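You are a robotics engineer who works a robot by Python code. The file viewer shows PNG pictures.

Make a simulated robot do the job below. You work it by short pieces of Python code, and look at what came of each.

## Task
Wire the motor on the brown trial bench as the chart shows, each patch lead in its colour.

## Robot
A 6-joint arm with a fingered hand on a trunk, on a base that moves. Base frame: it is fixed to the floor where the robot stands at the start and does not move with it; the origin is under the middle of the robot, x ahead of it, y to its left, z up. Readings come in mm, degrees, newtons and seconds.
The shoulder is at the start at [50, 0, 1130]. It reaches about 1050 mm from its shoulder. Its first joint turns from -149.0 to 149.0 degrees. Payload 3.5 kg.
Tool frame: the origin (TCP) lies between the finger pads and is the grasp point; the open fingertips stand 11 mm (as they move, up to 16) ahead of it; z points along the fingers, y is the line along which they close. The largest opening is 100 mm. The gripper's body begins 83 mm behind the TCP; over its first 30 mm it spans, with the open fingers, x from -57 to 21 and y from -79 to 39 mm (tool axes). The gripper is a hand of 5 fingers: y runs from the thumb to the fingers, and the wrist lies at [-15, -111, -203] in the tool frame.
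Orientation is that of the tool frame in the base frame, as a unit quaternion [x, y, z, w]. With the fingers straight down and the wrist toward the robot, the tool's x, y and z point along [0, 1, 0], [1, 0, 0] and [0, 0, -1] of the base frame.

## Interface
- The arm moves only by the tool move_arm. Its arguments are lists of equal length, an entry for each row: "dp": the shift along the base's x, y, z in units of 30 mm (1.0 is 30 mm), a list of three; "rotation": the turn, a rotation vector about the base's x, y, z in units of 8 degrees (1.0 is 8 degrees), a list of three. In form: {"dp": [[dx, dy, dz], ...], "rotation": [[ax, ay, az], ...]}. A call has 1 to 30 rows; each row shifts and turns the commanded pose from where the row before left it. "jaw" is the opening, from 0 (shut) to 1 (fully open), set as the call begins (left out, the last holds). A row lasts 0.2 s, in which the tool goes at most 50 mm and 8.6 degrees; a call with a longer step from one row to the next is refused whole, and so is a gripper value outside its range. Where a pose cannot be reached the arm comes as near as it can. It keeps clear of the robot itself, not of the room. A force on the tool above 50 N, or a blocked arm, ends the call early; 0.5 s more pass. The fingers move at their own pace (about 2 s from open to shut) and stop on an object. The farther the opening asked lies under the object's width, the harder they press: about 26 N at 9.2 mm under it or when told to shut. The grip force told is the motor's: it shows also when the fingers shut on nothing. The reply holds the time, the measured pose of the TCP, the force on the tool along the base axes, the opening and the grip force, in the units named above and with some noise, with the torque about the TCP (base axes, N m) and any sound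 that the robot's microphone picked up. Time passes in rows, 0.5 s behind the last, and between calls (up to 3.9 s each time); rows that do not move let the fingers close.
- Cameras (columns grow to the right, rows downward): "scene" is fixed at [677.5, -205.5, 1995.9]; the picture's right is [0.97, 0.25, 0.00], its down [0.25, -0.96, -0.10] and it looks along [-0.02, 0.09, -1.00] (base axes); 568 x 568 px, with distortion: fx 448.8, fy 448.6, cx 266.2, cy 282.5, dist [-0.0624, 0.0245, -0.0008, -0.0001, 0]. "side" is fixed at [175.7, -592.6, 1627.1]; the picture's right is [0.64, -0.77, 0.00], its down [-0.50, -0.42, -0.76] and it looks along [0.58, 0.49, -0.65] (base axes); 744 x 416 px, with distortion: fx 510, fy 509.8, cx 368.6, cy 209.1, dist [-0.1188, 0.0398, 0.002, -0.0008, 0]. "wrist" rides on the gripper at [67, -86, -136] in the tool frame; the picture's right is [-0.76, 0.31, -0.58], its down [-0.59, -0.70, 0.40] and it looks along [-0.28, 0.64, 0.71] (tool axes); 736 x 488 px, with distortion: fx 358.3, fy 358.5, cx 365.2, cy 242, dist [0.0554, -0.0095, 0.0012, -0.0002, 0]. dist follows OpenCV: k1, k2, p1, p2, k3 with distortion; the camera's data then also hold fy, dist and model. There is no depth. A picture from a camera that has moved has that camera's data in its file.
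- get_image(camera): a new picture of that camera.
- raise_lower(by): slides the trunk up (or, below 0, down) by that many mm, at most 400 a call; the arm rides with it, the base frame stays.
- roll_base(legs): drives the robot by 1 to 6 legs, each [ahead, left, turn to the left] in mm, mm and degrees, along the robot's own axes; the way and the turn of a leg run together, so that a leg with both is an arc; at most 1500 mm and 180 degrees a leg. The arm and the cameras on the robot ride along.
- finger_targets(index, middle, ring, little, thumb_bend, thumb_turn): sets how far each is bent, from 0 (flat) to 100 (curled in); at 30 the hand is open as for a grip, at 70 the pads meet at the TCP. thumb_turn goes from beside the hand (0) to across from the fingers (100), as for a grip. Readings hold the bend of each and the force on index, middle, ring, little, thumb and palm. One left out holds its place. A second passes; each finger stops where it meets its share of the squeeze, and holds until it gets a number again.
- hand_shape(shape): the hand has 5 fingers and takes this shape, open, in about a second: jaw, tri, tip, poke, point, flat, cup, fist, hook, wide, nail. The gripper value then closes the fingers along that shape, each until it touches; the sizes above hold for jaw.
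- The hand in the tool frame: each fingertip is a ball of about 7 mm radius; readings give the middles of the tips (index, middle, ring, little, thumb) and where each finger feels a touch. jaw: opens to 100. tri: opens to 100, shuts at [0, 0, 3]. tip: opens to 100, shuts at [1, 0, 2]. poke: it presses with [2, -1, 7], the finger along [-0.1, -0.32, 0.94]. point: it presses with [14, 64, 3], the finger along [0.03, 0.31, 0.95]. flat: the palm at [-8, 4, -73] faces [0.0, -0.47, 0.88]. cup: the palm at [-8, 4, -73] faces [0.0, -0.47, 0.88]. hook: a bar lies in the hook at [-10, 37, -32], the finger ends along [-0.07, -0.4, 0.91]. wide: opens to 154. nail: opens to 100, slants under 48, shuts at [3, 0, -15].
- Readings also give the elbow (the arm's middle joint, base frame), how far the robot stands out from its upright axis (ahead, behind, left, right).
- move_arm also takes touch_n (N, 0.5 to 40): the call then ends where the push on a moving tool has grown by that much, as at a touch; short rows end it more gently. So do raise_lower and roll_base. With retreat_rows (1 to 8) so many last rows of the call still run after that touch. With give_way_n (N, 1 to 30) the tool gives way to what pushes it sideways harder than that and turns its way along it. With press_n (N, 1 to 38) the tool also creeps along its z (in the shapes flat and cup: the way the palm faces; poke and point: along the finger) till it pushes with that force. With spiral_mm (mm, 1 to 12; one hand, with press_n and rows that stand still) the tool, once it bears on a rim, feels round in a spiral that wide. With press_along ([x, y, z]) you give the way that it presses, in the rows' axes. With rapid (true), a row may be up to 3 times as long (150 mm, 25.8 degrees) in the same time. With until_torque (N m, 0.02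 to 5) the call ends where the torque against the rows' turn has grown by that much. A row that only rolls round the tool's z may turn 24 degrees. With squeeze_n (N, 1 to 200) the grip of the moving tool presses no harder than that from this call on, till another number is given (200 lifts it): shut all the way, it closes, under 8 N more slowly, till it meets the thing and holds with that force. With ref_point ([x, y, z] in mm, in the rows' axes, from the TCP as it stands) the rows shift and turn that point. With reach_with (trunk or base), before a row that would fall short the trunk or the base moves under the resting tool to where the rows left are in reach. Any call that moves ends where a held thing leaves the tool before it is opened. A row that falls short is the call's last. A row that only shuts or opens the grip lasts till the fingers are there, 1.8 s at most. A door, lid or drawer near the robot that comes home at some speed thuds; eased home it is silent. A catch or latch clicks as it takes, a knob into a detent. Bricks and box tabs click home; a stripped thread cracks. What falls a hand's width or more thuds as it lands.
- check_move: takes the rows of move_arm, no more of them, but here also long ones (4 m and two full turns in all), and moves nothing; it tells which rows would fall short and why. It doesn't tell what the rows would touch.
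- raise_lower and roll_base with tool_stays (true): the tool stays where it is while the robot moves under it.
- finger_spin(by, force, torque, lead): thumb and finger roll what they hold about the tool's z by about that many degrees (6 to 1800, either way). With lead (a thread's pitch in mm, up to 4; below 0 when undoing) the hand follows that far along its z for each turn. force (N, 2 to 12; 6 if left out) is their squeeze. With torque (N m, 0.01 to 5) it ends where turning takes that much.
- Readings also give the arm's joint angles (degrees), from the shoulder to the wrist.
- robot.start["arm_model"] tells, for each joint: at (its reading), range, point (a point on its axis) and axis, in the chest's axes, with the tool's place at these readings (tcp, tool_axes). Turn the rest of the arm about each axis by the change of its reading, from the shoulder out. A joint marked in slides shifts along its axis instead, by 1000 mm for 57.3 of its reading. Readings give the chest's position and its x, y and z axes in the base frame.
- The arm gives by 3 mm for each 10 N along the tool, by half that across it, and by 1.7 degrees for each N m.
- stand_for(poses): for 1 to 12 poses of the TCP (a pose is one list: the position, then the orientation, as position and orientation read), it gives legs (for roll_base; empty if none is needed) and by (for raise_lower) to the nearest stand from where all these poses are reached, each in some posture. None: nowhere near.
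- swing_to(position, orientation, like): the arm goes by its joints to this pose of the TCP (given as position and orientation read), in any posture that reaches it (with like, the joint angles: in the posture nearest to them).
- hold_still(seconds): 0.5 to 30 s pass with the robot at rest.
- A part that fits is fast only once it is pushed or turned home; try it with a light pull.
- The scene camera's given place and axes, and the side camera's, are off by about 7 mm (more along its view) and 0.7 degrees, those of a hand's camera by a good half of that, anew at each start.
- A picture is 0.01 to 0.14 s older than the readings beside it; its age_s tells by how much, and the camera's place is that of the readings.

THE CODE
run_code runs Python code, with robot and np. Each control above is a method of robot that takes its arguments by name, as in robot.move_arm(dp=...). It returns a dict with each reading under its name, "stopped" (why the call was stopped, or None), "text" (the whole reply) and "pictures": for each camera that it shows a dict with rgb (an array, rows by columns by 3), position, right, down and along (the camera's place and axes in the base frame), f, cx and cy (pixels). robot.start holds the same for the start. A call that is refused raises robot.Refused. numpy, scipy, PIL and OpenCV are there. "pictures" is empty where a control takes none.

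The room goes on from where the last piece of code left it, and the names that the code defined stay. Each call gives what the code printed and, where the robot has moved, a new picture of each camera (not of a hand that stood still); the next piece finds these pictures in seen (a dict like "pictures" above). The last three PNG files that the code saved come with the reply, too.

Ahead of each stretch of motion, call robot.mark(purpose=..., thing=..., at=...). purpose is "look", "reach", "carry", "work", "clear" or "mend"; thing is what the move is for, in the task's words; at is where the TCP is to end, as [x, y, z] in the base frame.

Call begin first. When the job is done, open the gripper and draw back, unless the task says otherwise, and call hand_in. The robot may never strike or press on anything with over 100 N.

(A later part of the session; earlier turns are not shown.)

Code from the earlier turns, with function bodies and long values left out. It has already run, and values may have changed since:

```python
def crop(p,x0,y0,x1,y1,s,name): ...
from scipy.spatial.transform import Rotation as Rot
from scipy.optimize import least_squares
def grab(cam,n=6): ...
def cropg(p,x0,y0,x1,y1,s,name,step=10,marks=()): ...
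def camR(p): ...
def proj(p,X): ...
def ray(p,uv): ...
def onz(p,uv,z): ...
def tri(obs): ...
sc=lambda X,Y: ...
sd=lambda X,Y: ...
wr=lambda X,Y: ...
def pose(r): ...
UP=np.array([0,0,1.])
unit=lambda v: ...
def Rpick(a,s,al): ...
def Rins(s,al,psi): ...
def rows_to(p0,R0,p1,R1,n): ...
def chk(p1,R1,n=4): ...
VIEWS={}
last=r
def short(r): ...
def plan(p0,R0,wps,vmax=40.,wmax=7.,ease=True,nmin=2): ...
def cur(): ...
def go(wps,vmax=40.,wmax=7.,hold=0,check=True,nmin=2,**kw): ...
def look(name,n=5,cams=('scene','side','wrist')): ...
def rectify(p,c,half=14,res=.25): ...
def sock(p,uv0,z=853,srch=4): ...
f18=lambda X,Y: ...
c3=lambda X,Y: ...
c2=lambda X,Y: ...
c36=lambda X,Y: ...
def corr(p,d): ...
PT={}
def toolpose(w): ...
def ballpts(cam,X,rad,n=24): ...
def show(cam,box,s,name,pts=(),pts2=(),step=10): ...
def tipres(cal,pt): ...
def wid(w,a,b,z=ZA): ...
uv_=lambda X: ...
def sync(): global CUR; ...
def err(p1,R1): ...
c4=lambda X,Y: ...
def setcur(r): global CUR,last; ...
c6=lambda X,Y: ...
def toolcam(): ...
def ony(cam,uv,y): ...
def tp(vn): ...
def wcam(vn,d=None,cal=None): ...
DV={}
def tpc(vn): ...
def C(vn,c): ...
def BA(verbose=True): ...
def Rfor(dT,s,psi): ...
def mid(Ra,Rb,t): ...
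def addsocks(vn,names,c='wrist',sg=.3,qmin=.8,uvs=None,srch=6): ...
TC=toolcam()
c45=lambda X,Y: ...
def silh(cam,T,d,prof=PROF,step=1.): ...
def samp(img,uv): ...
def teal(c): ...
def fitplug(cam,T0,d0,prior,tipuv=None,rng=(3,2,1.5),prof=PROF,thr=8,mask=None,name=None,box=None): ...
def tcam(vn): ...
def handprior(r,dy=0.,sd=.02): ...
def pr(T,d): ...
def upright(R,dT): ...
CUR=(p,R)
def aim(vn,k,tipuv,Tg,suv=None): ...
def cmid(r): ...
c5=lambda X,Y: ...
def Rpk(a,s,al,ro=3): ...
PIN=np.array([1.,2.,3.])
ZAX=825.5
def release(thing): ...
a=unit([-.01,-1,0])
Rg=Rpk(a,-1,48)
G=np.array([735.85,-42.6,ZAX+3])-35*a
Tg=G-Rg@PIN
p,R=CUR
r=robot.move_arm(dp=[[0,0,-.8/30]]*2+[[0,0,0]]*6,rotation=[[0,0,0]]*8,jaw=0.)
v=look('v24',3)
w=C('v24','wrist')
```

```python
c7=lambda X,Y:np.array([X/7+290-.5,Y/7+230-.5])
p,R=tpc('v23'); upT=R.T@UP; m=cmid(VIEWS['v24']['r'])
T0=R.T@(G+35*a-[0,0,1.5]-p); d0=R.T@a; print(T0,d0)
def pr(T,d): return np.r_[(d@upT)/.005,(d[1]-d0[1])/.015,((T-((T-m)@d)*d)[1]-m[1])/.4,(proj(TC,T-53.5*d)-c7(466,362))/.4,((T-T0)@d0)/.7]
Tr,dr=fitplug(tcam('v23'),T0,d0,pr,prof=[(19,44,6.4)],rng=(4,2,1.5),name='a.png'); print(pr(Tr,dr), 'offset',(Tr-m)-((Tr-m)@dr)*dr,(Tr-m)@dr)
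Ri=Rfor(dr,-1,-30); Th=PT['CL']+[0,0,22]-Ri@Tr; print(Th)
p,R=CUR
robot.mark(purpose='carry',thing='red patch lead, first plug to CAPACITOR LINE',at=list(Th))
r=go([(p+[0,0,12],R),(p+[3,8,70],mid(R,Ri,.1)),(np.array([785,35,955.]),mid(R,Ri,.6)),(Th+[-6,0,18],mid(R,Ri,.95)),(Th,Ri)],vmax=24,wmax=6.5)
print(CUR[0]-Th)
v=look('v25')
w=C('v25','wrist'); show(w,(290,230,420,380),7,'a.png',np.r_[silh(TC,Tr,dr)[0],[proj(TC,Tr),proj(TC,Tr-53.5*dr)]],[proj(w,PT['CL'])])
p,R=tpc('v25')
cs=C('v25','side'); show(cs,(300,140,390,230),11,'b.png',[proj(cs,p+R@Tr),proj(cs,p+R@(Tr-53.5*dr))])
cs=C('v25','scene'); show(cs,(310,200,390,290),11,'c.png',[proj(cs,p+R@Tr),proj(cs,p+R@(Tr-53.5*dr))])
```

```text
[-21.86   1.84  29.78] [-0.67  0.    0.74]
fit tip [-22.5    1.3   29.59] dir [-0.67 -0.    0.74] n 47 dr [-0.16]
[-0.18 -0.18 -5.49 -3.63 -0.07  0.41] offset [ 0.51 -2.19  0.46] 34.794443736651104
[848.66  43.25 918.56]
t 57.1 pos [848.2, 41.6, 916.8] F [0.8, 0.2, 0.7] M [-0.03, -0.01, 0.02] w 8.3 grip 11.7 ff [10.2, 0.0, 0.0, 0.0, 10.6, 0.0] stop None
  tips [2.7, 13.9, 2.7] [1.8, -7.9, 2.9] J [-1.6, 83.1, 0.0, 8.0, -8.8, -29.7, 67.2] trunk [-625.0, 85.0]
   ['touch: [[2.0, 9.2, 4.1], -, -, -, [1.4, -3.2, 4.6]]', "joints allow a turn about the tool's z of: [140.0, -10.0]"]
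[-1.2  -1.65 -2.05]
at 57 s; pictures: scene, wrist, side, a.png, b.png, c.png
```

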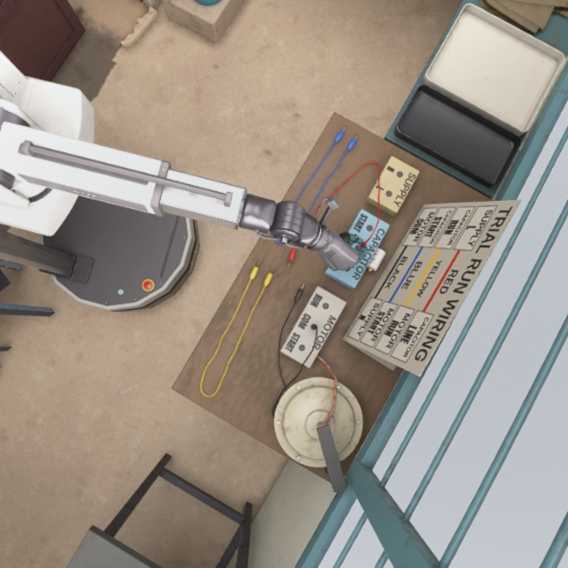

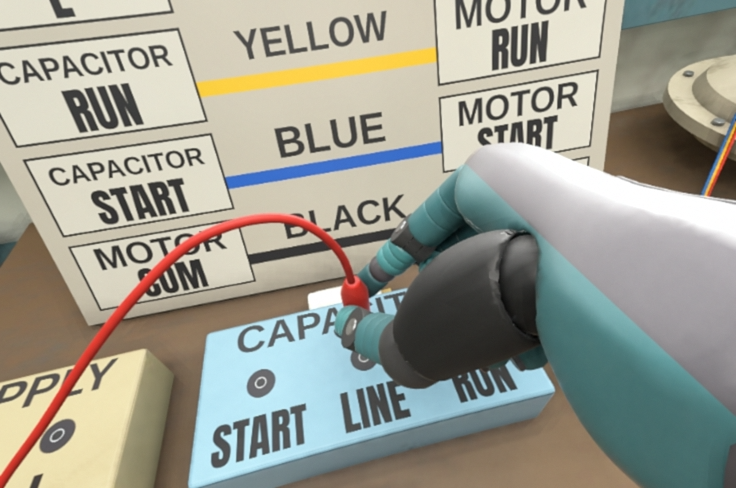

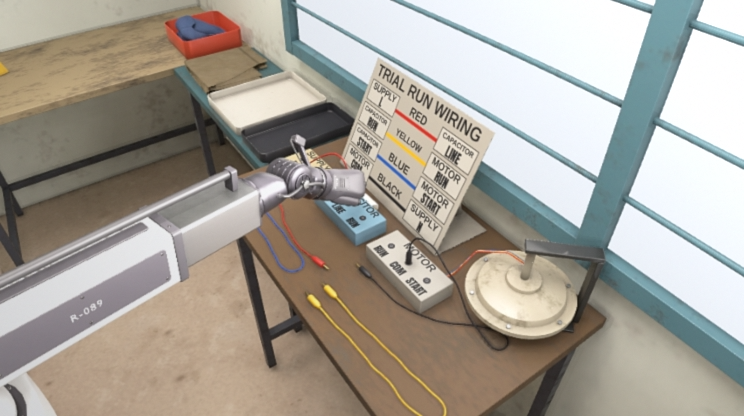

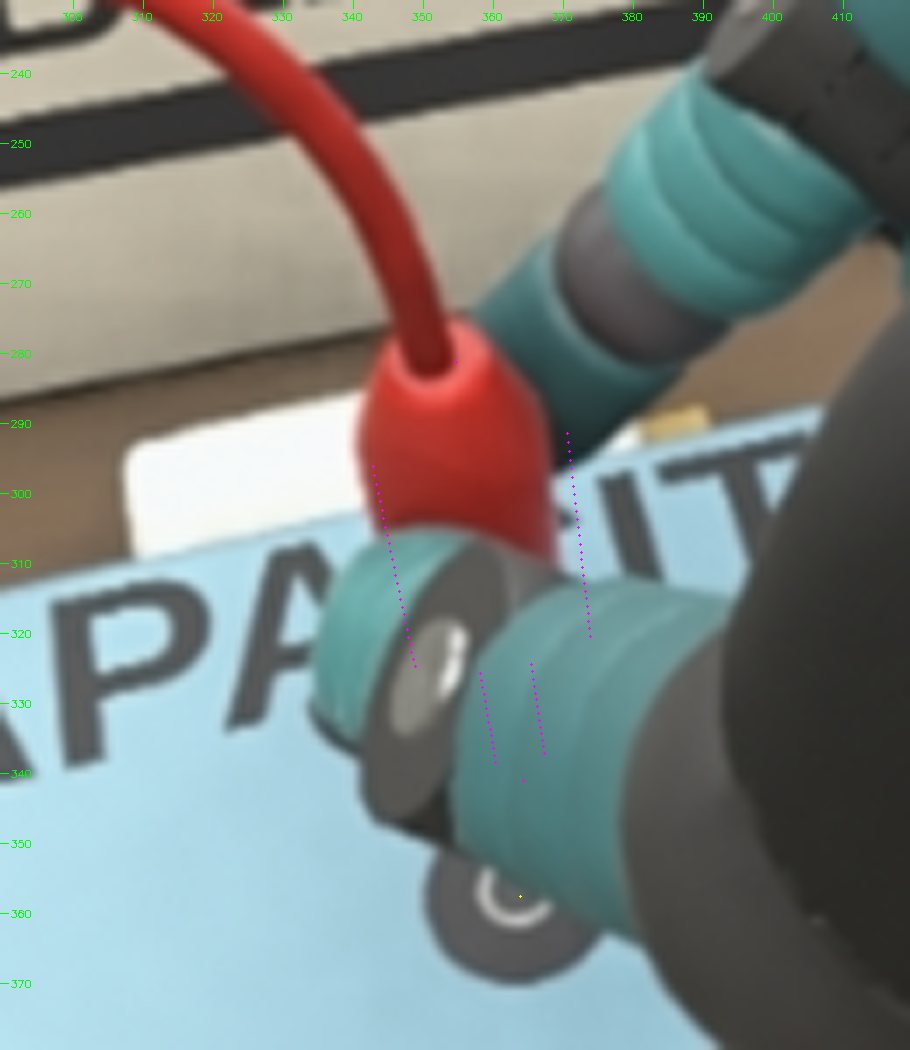

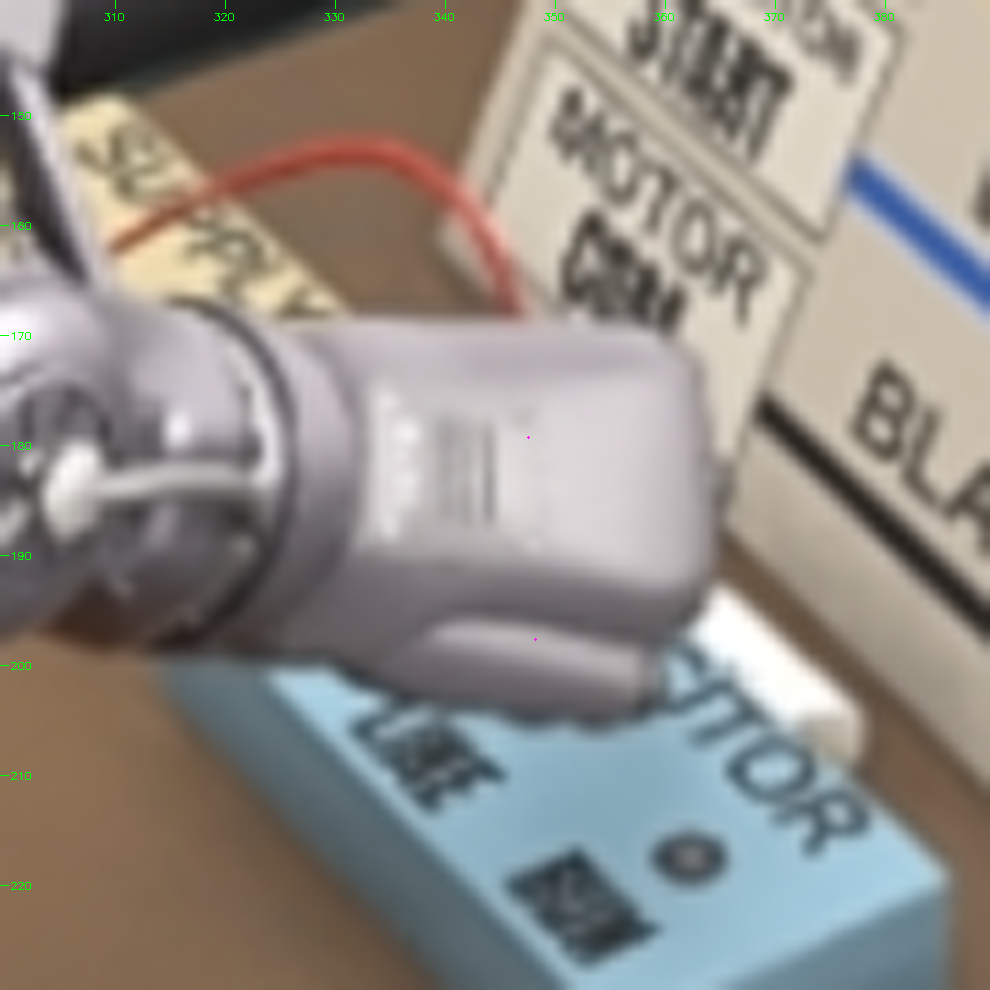

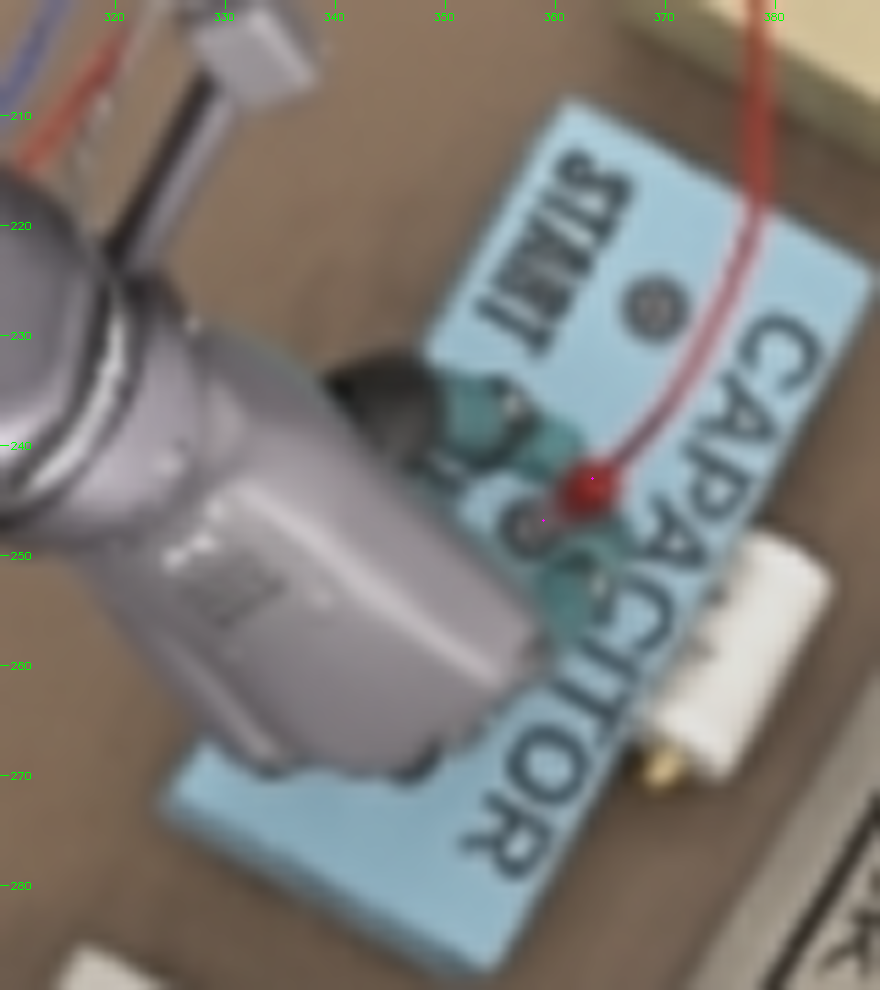

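```python
from scipy.spatial import ConvexHull
def hull(cam,T,d,sh):
    a=unit(np.cross(d,[0,1,0.01])); b=np.cross(d,a); t=np.linspace(0,2*np.pi,72,endpoint=False); cir=np.outer(np.cos(t),a)+np.outer(np.sin(t),b)
    P=proj(cam,np.concatenate([T-s*d+r_*cir for s,r_ in((17.8,sh[0]),(sh[1],sh[0]),(sh[2],sh[3]))]))
    return ConvexHull(P),P
def hdist(H,E): return (E@H.equations[:,:2].T+H.equations[:,2]).max(1)
def hullpts(H,P,step=1.):
    V_=P[H.vertices]; V_=np.r_[V_,V_[:1]]; L=np.r_[0,np.cumsum(np.linalg.norm(np.diff(V_,axis=0),axis=1))]
    t=np.arange(0,L[-1],step); a=np.c_[np.interp(t,L,V_[:,0]),np.interp(t,L,V_[:,1])]
    j=(a@H.equations[:,:2].T+H.equations[:,2]).argmax(1); return a,H.equations[j,:2]
def redness(c): return (c[...,0]-c[...,1])/(c.sum(-1)+30)*3
def rededges(cam,T,d,sh,R_,mask):
    img=cam['rgb'].astype(float); H,P=hull(cam,T,d,sh); a,n=hullpts(H,P); t=np.arange(-R_-.6,R_+.61,.1)
    pf=samp(img,a[:,None]+t[None,:,None]*n[:,None]); g=np.linalg.norm(pf[:,12:]-pf[:,:-12],axis=2); tt=t[6:-6]
    j=g.argmax(1); off=np.array([np.average(tt[(gi>.75*gi[k])&(abs(tt-tt[k])<1.2)],weights=gi[(gi>.75*gi[k])&(abs(tt-tt[k])<1.2)]) for gi,k in zip(g,j)])
    E=a+off[:,None]*n
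    ok=(j>0)&(j<len(tt)-1)&(g.max(1)>10)&(redness(samp(img,E-2*n))>.15)&(redness(samp(img,E+2.2*n))<.3)&mask(E)
    return E[ok]
SH=np.array([6.4,45,53.5,3.7])
def fitred(vn,T0,d0,pr,mask,shape=False,name=None,rng=(4,2,1.5)):
    global SH
    cam=tcam(vn); T,d,sh=T0.copy(),d0.copy(),SH.copy()
    for R_ in rng:
        E=rededges(cam,T,d,sh,R_,mask)
        def res(x):
            dd=unit(x[3:6]); return np.r_[hdist(hull(cam,x[:3],dd,x[6:])[0],E)/.4,(np.linalg.norm(x[3:6])-1)*100,(x[6:]-SH)/(np.array([.3,1,1,.4]) if shape else np.array([.08,.01,.01,.08])),pr(x[:3],dd)]
        s=least_squares(res,np.r_[T,d,sh],loss='soft_l1',diff_step=1e-4,x_scale=[1,1,1,.03,.03,.03,.3,1,1,.3]); T,d,sh=s.x[:3],unit(s.x[3:6]),s.x[6:]
    if shape: SH=sh
    print(vn,'tip',T,'d',np.round(d,3),'shape',sh,'n',len(E),'rms',np.sqrt(np.mean(s.fun[:len(E)]**2))*.4,'tip px',proj(cam,T),'prior',pr(T,d))
    if name: show(cam,(320,255,400,350),11,name,np.r_[hullpts(*hull(cam,T,d,sh))[0],[proj(cam,T),proj(cam,T-sh[2]*d)]],E)
    return T,d
m24=cmid(VIEWS['v24']['r']); m25=cmid(VIEWS['v25']['r'])
def lat(T,d,m): return T-((T-m)@d)*d-m
pr23=lambda T,d:np.r_[(d@upT)/.005,(d[1]-d0[1])/.015,(lat(T,d,m24)[1]+.7)/.5,((T-T0)@d0)/1.,(proj(TC,T-1.9*d)-c7(516,758))/.4]
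T23,d23=fitred('v23',Tr,dr,pr23,lambda E:np.ones(len(E),bool),shape=True,name='a.png')
pr24=lambda T,d:np.r_[(d@upT)/.02,(d[1]-d23[1]-.01)/.02,(lat(T,d,m24)[1]-lat(T23,d23,m24)[1]-.5)/.5,((T-T23)@d23)/.4]
T24,d24=fitred('v24',T23,d23,pr24,lambda E:E[:,1]<303+(E[:,0]-345)*.15,name='b.png')
print('lat24',lat(T24,d24,m24),(T24-m24)@d24)
p,R=tpc('v25'); cc=C('v25','scene')
pr25=lambda T,d:np.r_[(d[1]-d24[1])/.02,(lat(T,d,m25)-lat(T24,d24,m24))/.7,((T-m25)@d-(T24-m24)@d24)/.7]
T25,d25=fitred('v25',T24+m25-m24,d24,pr25,lambda E:E[:,1]<301+(E[:,0]-345)*.15,name='c.png')
print(R@d25,p+R@T25-PT['CL'],proj(cc,p+R@(T25-50*d25)),proj(cc,p+R@T25))
addsocks('v25',['CS','SL'])
```

```text
v23 tip [-22.37   2.22  30.34] d [-0.67 -0.01  0.74] shape [ 6.36 43.71 53.54  2.31] n 97 rms 0.2892600541423382 tip px [363.79 339.53] prior [-0.5  -0.88 -0.4   0.75  0.79 -0.02]
v24 tip [-15.96   3.68  35.74] d [-0.53 -0.    0.85] shape [ 6.71 43.71 53.54  2.28] n 32 rms 0.5028327923875523 tip px [350.37 333.34] prior [-8.59  0.02  1.18 -0.7 ]
lat24 [3.   0.19 1.89] 36.11620841131569
v25 tip [-23.83   1.9   29.82] d [-0.72 -0.04  0.69] shape [ 6.39 43.71 53.54  2.36] n 63 rms 0.4234392657469701 tip px [366.17 341.23] prior [-1.94 -3.45  0.25 -1.8  -0.06]
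[-0.08 -0.02 -1.  ] [-1.26 -2.62 18.89] [364.49 243.57] [358.59 247.26]
CS pred [260.74 383.08] d [-0.2 -0.7] 0.93
SL pred [ 58.01 435.54] d [-0.14 -0.33] 0.73
at 57 s; pictures: a.png, b.png, c.png
```

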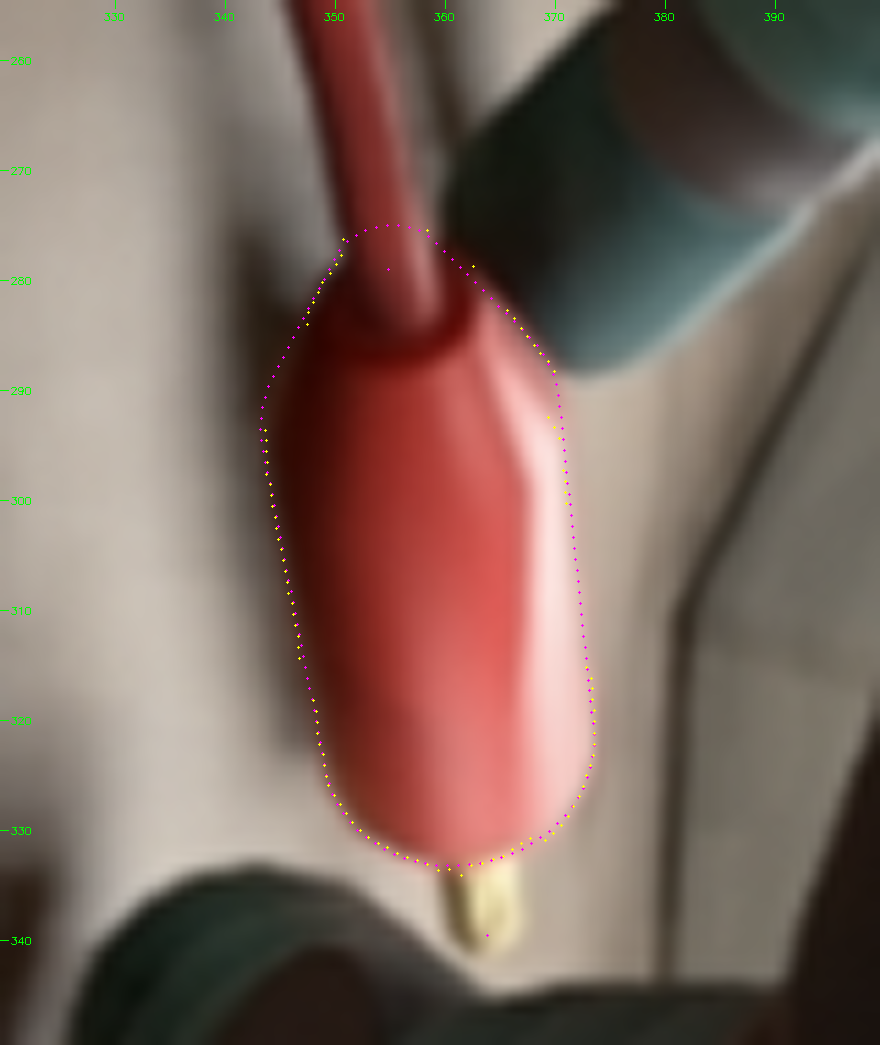

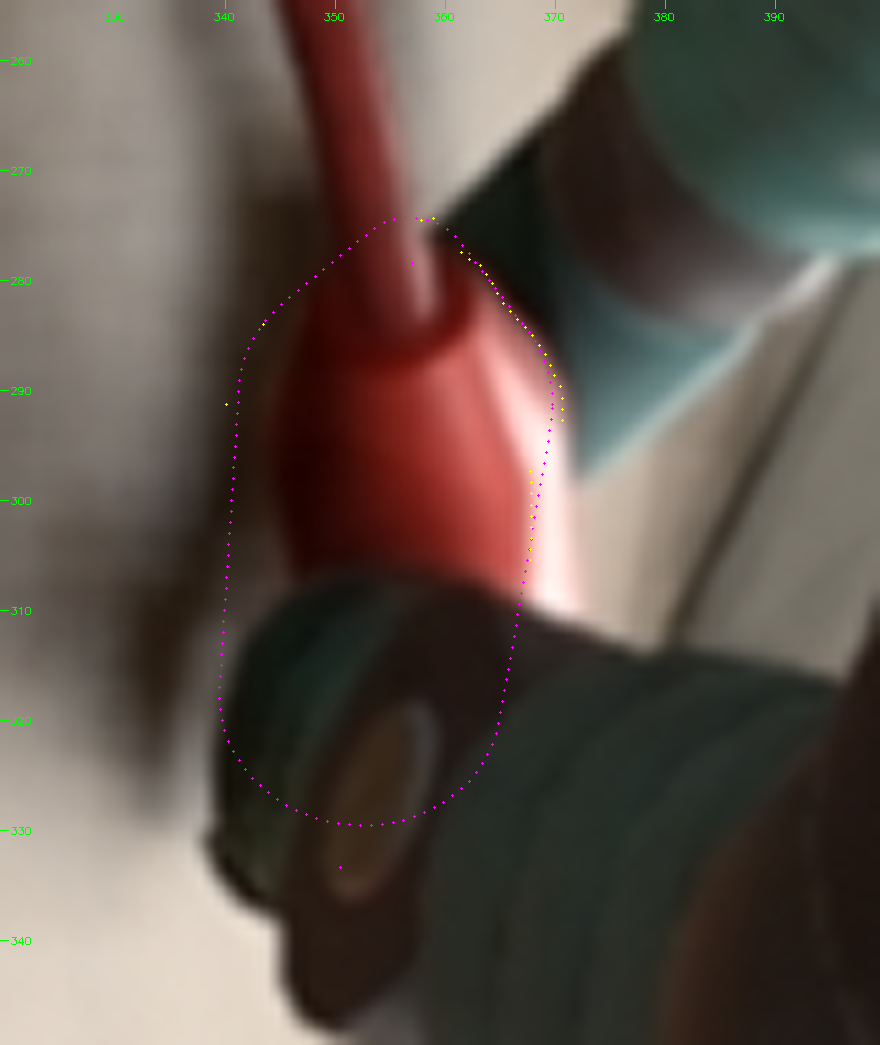

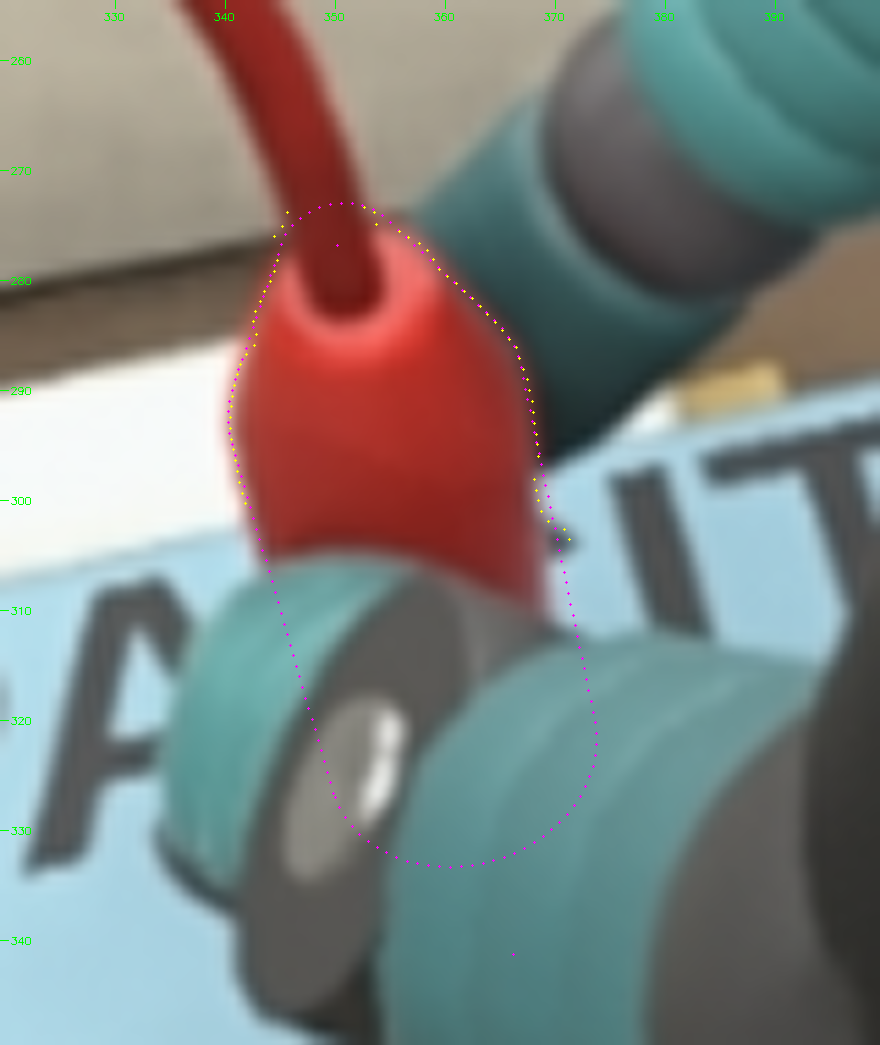

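```python
Tr=np.array([-23.6,2.4,30.1]); dr=unit([-.715,-.02,.70]); print(proj(TC,Tr),proj(TC,Tr-53*dr),lat(Tr,dr,m25))
p,R=CUR
Ri=upright(R,dr); Th=PT['CL']+[0,0,3.5]-Ri@Tr
r=go([(Th,Ri)],vmax=7,wmax=2); print(CUR[0]-Th)
v=look('v26')
def pnp(vn,names,extra=()):
    w=C(vn,'wrist'); ob=[]
    for k in names:
        uv,q=sock(w,proj(w,PT[k]),PT[k][2],5); print(k,uv-proj(w,PT[k]),round(q,2))
        if q>.8: ob.append((PT[k],uv,.3))
    ob+=list(extra)
    f=lambda d:np.concatenate([(proj(wcam(vn,d),X)-uv)/sg for X,uv,sg in ob]+[d/np.array([.6,.6,.5,.15,.15,.15])])
    s=least_squares(f,np.zeros(6)); DV[vn]=s.x; print('pose fix',s.x)
pnp('v26',['CS','SL'])
p,R=tpc('v26'); print(p+R@Tr-PT['CL'],R@dr)
w=C('v26','wrist'); show(w,(320,255,400,350),11,'a.png',np.r_[hullpts(*hull(TC,Tr,dr,[6.4,44,53,3.3]))[0],[proj(TC,Tr),proj(TC,Tr-53*dr)]],[proj(w,PT['CL'])])
cs=C('v26','scene'); show(cs,(340,225,380,265),22,'c.png',[proj(cs,p+R@(Tr-s*dr)) for s in(0,18,44,53)],step=5)
```

```text
[365.83 340.31] [350.67 278.72] [0.49 0.12 0.5 ]
t 58.4 pos [846.6, 43.6, 900.8] F [-0.1, -0.3, -0.8] M [-0.01, 0.01, -0.02] w 8.3 grip 11.5 ff [10.5, 0.0, 0.1, 0.0, 10.7, 0.0] stop None
  tips [2.7, 13.9, 2.7] [1.3, -7.6, 3.1] J [-1.4, 80.7, 0.0, 7.7, -8.0, -24.2, 67.9] trunk [-625.0, 85.0]
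   ['touch: [[2.1, 10.3, 3.8], -, -, -, [2.0, -2.5, 4.4]]', "joints allow a turn about the tool's z of: [140.0, -10.0]"]
[ 0.14  0.52 -0.01]
CS [-0.55  0.9 ] 0.94
SL [-0.95  1.11] 0.93
pose fix [ 0.25 -0.37  0.06 -0.01 -0.01 -0.03]
[0.3  0.16 3.54] [-0.  0. -1.]
at 58 s; pictures: scene, wrist, side, a.png, c.png
```

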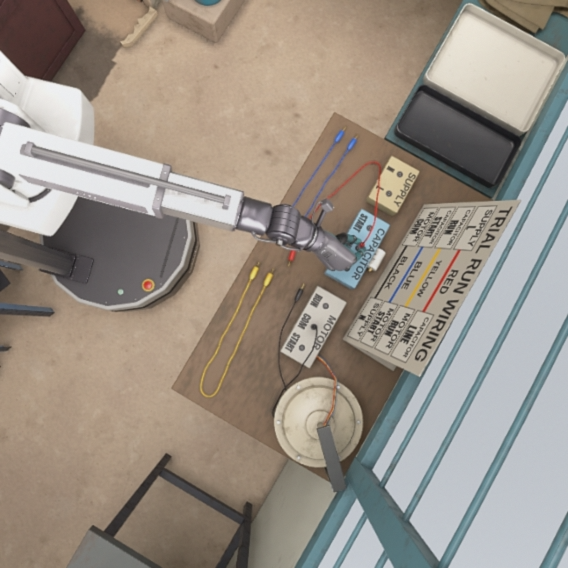

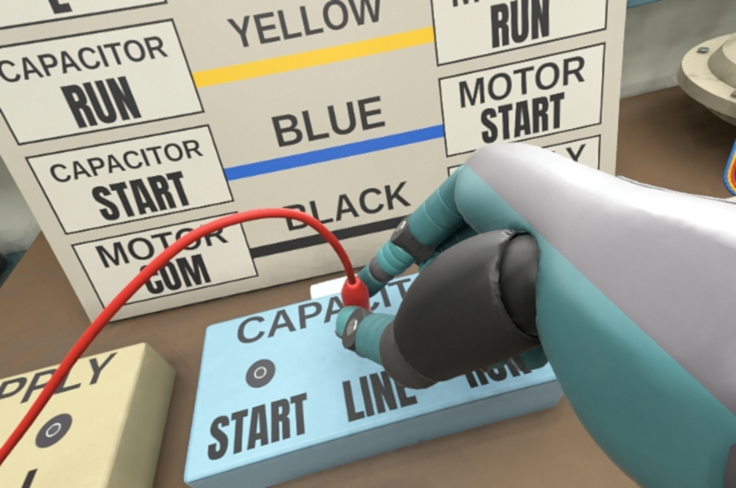

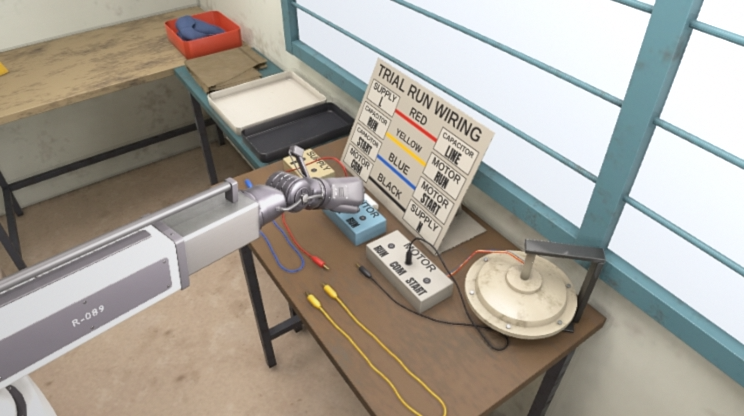

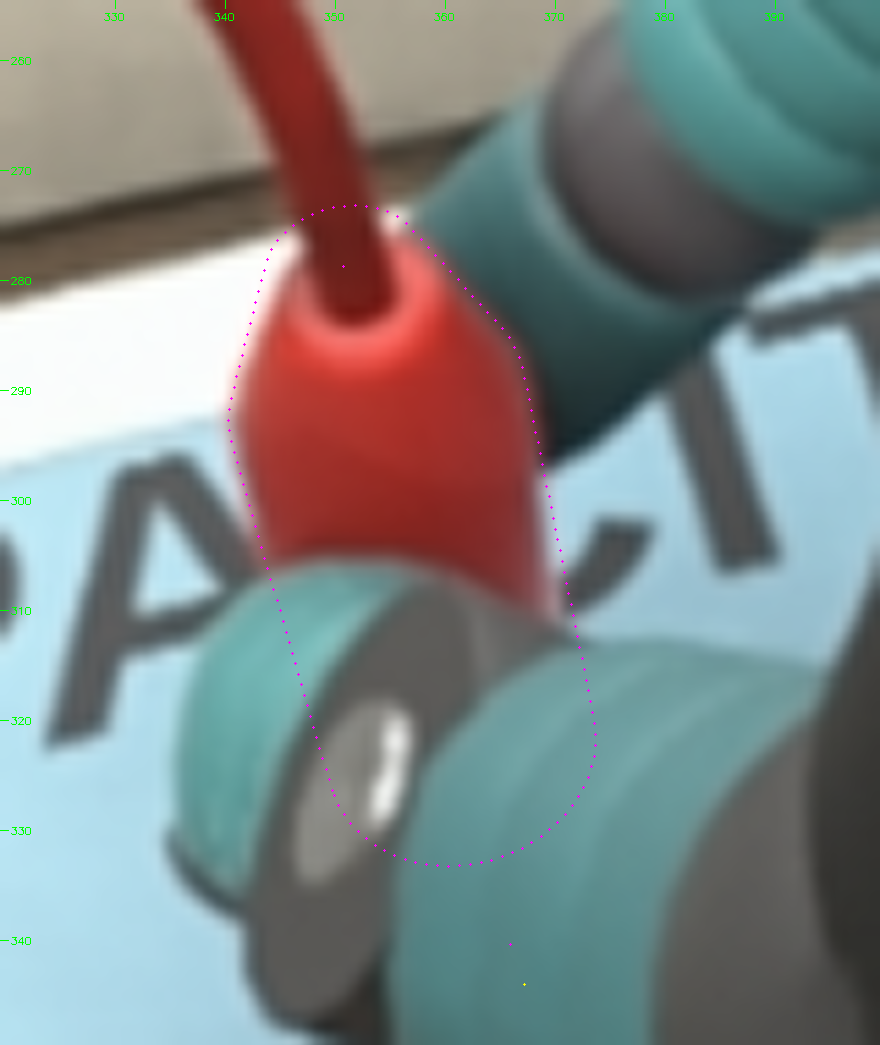

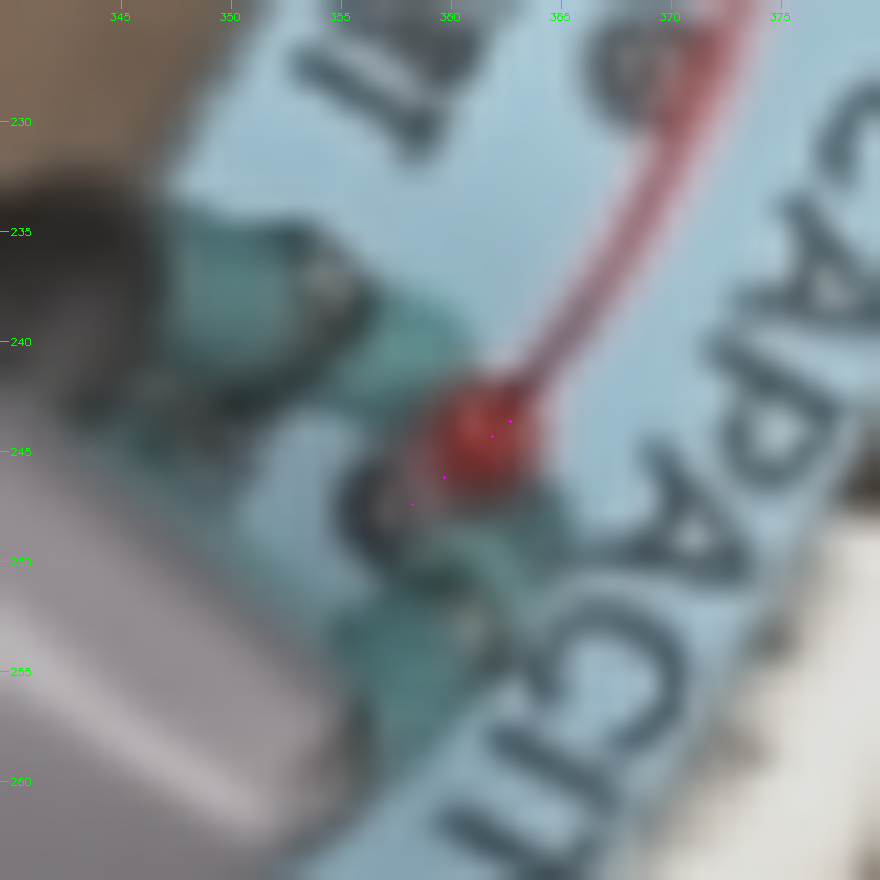

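```python
p,R=CUR
robot.mark(purpose='work',thing='red patch lead, first plug into CAPACITOR LINE',at=list(p+[0,0,-21]))
r=go([(p+[-.4,-.3,-2],R),(p+[-.4,-.3,-13.5],R)],vmax=1.8,touch_n=3.)
print(CUR[0]-p)
v=look('v27',3); pnp('v27',['CS','SL'])
p,R=tpc('v27'); print(p+R@Tr-PT['CL'])
w=C('v27','wrist'); show(w,(320,255,400,350),11,'a.png',np.r_[hullpts(*hull(TC,Tr,dr,[6.4,44,53,3.3]))[0],[proj(TC,Tr),proj(TC,Tr-53*dr)]],[proj(w,PT['CL'])])
```

```text
t 60.8 pos [844.4, 41.6, 889.9] F [0.4, -0.1, 0.3] M [-0.03, 0.01, -0.02] w 6.1 grip 19.4 ff [18.5, 0.0, 0.0, 0.0, 19.0, 0.0] stop stopped in row 9: the force on the tool changed by as much as was asked; the commanded pose now lies on the row's line, as far along as the tool got
  tips [1.8, 13.9, 2.3] [1.3, -7.6, 3.1] J [-1.3, 79.7, 0.0, 7.8, -8.1, -23.3, 68.1] trunk [-625.0, 85.0]
   ['touch: [[1.9, 8.1, 3.2], -, -, -, [1.7, -2.6, 4.4]]', "joints allow a turn about the tool's z of: [140.0, -10.0]", "stopped in row 9: the force on the tool changed by as much as was asked; the commanded pose now lies on the row's line, as far along as the tool got"]
[ -1.61  -1.66 -10.43]
CS [0.82 0.19] 0.94
SL [0.11 0.41] 0.94
pose fix [ 0.35  0.36 -0.07 -0.05  0.01 -0.05]
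[-1.23 -0.81 -7.03]
at 61 s; pictures: scene, wrist, side, a.png
```

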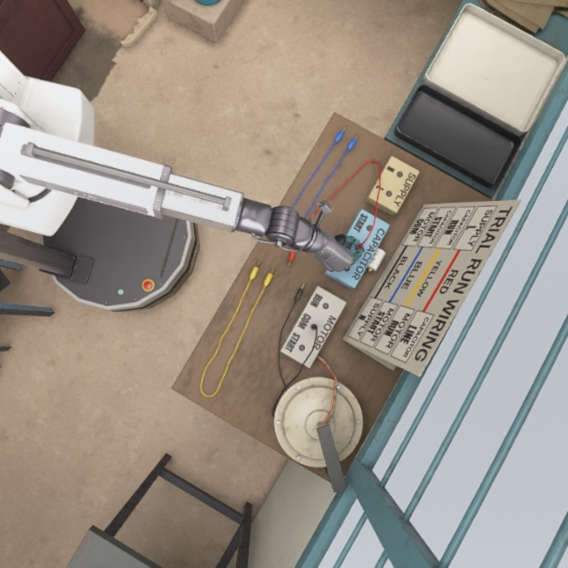

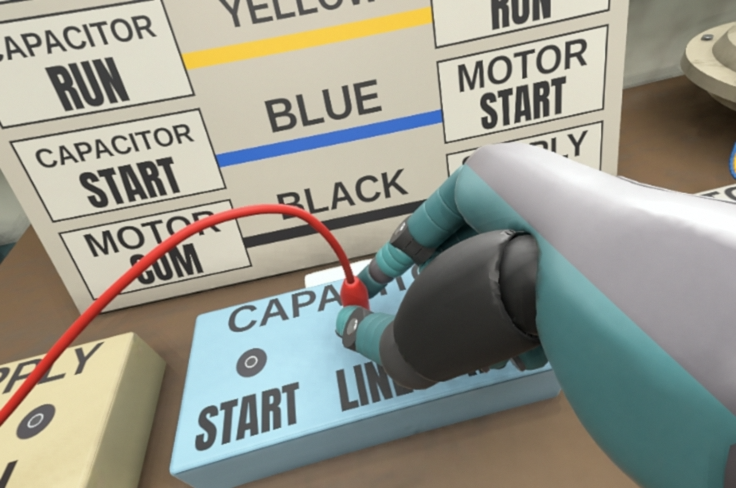

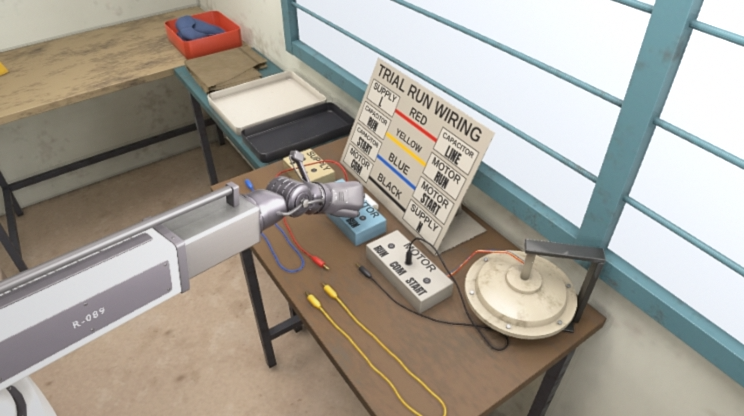

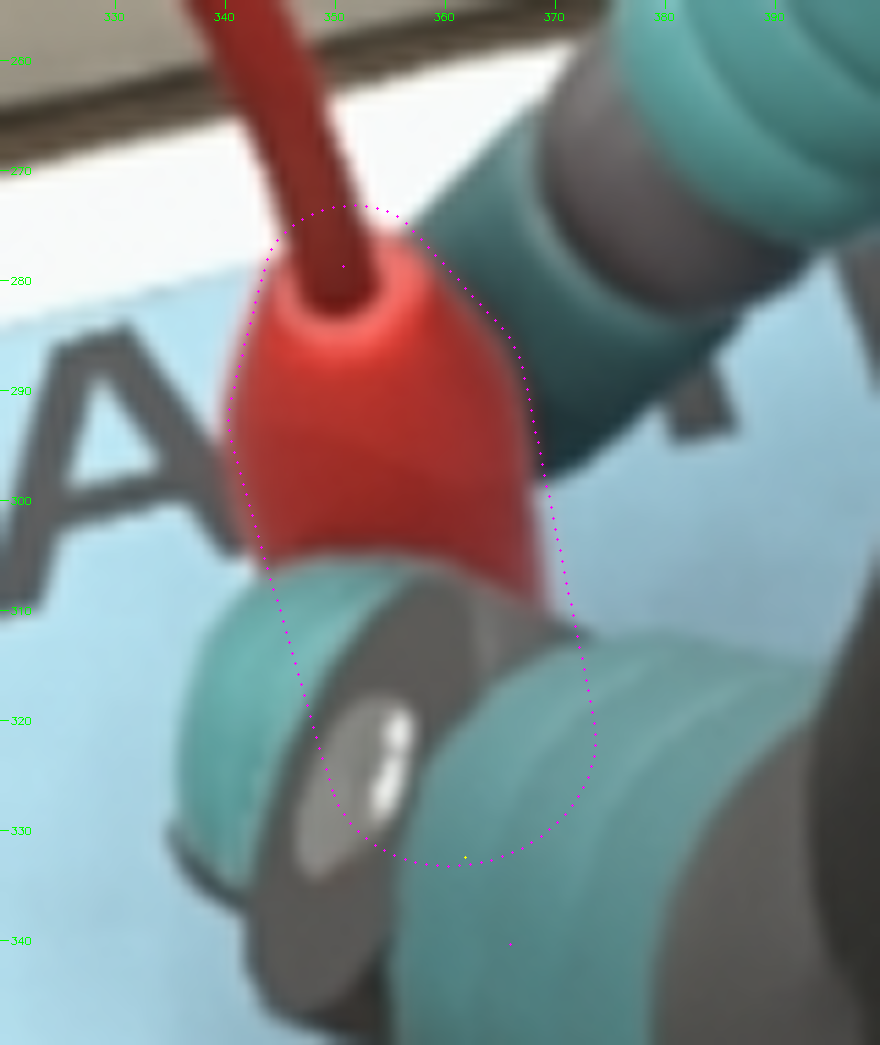

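```python
def gap(r): return r['fingertips'][0][1]-r['fingertips'][4][1]
def rows(ds,**kw):
    r=robot.move_arm(dp=[list(np.array(d,float)/30) for d in ds],rotation=[[0,0,0]]*len(ds),**kw); setcur(r); short(r); return r
p0=CUR[0].copy()
r=rows([[.5,.3,-2]]*2+[[0,0,-2]]*4,touch_n=18.); print(CUR[0]-p0,gap(r))
if gap(r)>19.5 and 'snap' not in r['text'] and not r['stopped']:
    f=np.array(r['ft_force']); l=np.r_[np.clip(f[:2]*.25,-1,1),0]
    r=rows([l/2+[0,0,-2]]*2+[[0,0,-2]]*2,touch_n=max(22-f[2],5)); print(CUR[0]-p0,gap(r))
v=look('v28',3); pnp('v28',['CS','SL'])
p,R=tpc('v28'); print(p+R@Tr-PT['CL'])
w=C('v28','wrist'); show(w,(320,255,400,350),11,'a.png',np.r_[hullpts(*hull(TC,Tr,dr,[6.4,44,53,3.3]))[0],[proj(TC,Tr),proj(TC,Tr-53*dr)]],[proj(w,PT['CL']),proj(w,PT['CL']+[0,0,35.5])])
```

```text
t 62.3 pos [846.6, 42.1, 883.0] F [-0.7, -0.8, 10.8] M [-0.01, -0.05, -0.02] w 5.4 grip 25.8 ff [26.8, 0.0, 0.1, 0.1, 26.3, 0.0] stop None
  tips [1.2, 12.8, 2.5] [1.7, -7.2, 2.5] J [-1.4, 78.8, 0.0, 7.9, -8.9, -22.1, 68.8] trunk [-625.0, 85.0]
   ['touch: [[1.2, 9.4, 3.1], -, -, -, [2.0, -3.1, 2.2]]', "joints allow a turn about the tool's z of: [140.0, -10.0]"]
[ 1.54  0.53 -6.8 ] 20.0
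t 63.4 pos [845.9, 41.5, 876.1] F [1.9, -0.3, 15.8] M [-0.02, -0.1, 0.01] w 5.4 grip 26.1 ff [27.3, 0.0, 0.0, 0.0, 26.3, 0.0] stop None
  tips [1.2, 12.8, 2.5] [1.7, -7.2, 2.5] J [-1.4, 78.3, 0.0, 8.0, -9.0, -21.4, 69.0] trunk [-625.0, 85.0]
   ['touch: [[1.5, 9.7, 2.5], -, -, -, [2.0, -3.5, 2.6]]', "joints allow a turn about the tool's z of: [140.0, -10.0]", 'heard: snap']
[  0.74  -0.31 -13.82] 20.0
CS [2.85 0.29] 0.95
SL [10.78 -3.76] 0.25
pose fix [ 0.5   1.06  0.42  0.06 -0.02 -0.01]
[  0.09  -0.38 -20.29]
at 63 s; pictures: scene, wrist, side, a.png
```

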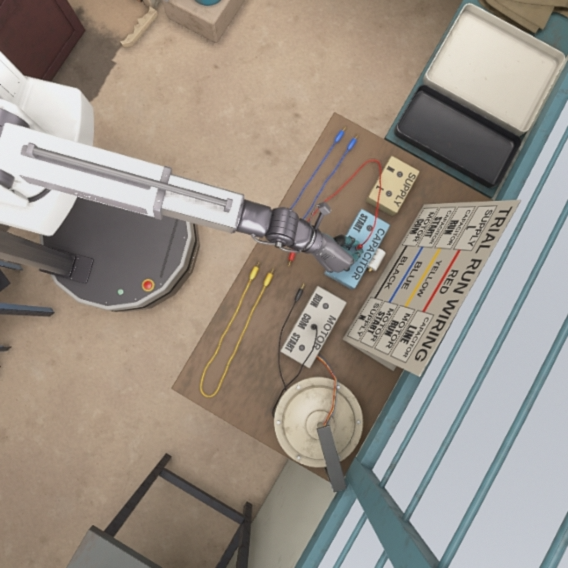

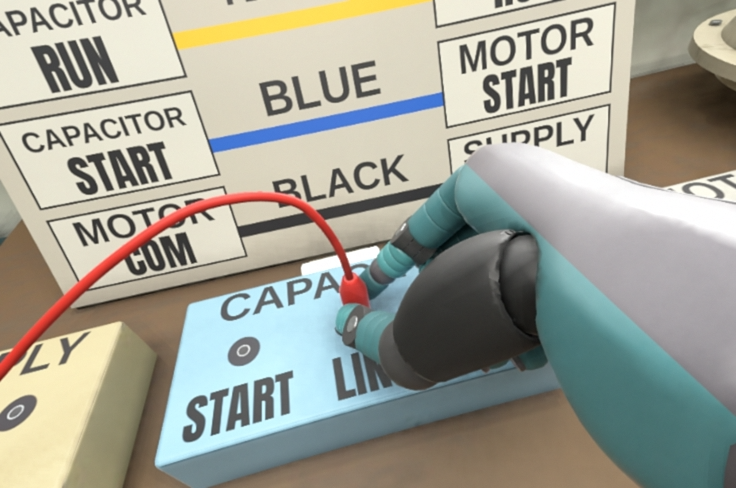

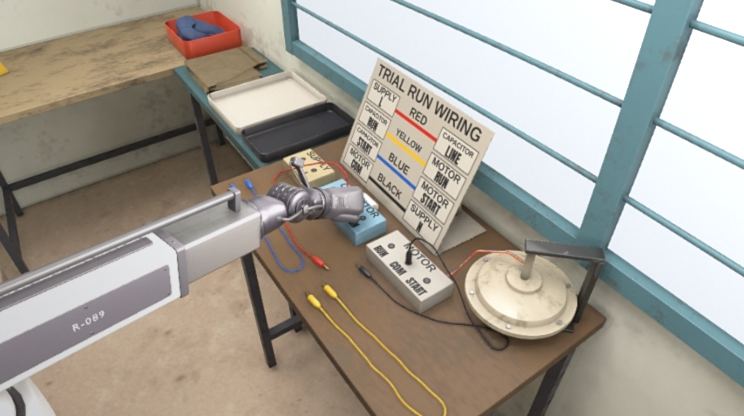

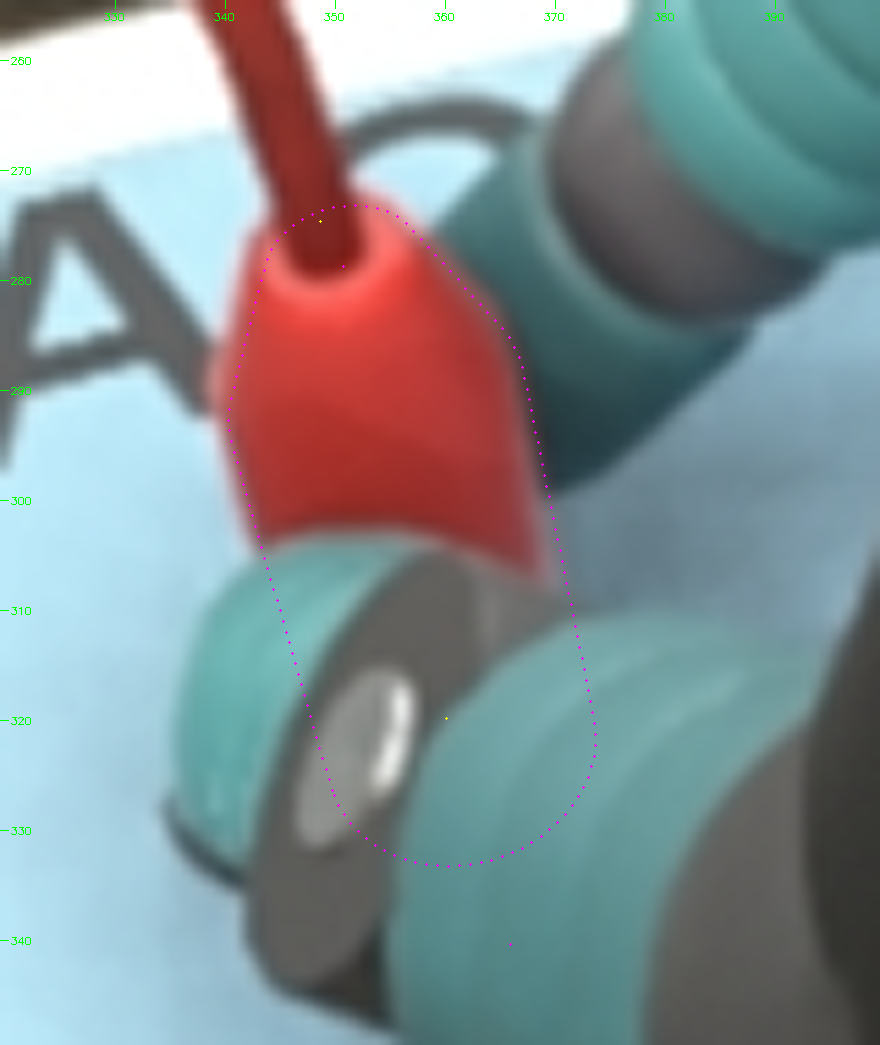

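```python
def pull(c):
    f=last['ft_force'][2]; L=(f+3)*c
    r=rows([[0,0,L/4]]*4+[[0,0,0]]*2); f2=r['mean force'][2]; print('pulled',L,'->',f2)
    if f2>-1.5:
        r=rows([[0,0,(f2+3)*L/max(f-f2,3)/2]]*2+[[0,0,0]]*2)
    return r
r=pull(.47)
v=look('v29',3); pnp('v29',['CS'])
w=C('v29','wrist'); show(w,(320,255,400,350),11,'a.png',[],[proj(w,PT['CL']),proj(w,PT['CL']+[0,0,35.5])])
cs=C('v29','scene'); cropg(cs,260,110,430,300,5.5,'b.png')
```

```text
t 65.0 pos [846.0, 44.2, 880.0] F [-0.6, -0.8, -1.1] M [0.01, 0.03, -0.05] w 13.0 grip 13.2 ff [14.0, 0.1, 0.0, 0.0, 13.8, 0.0] stop None
  tips [1.0, 14.2, 2.8] [-0.3, -8.2, 3.5] J [-1.5, 78.8, 0.0, 7.9, -8.7, -22.4, 68.8] trunk [-625.0, 85.0]
   ['mean force: [0.03, -0.75, -0.99]', 'touch: [[1.6, 10.0, 3.0], -, -, -, [0.5, -2.2, 3.7]]', "joints allow a turn about the tool's z of: [140.0, -10.0]"]
pulled 8.836 -> -0.99
t 65.9 pos [845.9, 43.8, 880.2] F [0.8, -1.9, 0.5] M [0.0, 0.03, -0.02] w 5.3 grip 11.6 ff [13.2, 0.0, 0.0, 0.0, 11.8, 0.1] stop None
  tips [1.0, 12.5, 2.5] [-0.3, -8.2, 3.5] J [-1.4, 78.8, 0.0, 7.9, -8.6, -22.4, 68.7] trunk [-625.0, 85.0]
   ['mean force: [-0.04, -0.86, -0.09]', 'touch: [[1.9, 9.1, 2.6], -, -, -, [0.2, -2.9, 4.1]]', "joints allow a turn about the tool's z of: [140.0, -10.0]"]
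CS [-0.24 -0.01] 0.93
pose fix [-0.04 -0.09 -0.03 -0.01  0.    0.  ]
at 66 s; pictures: scene, wrist, side, a.png, b.png
```

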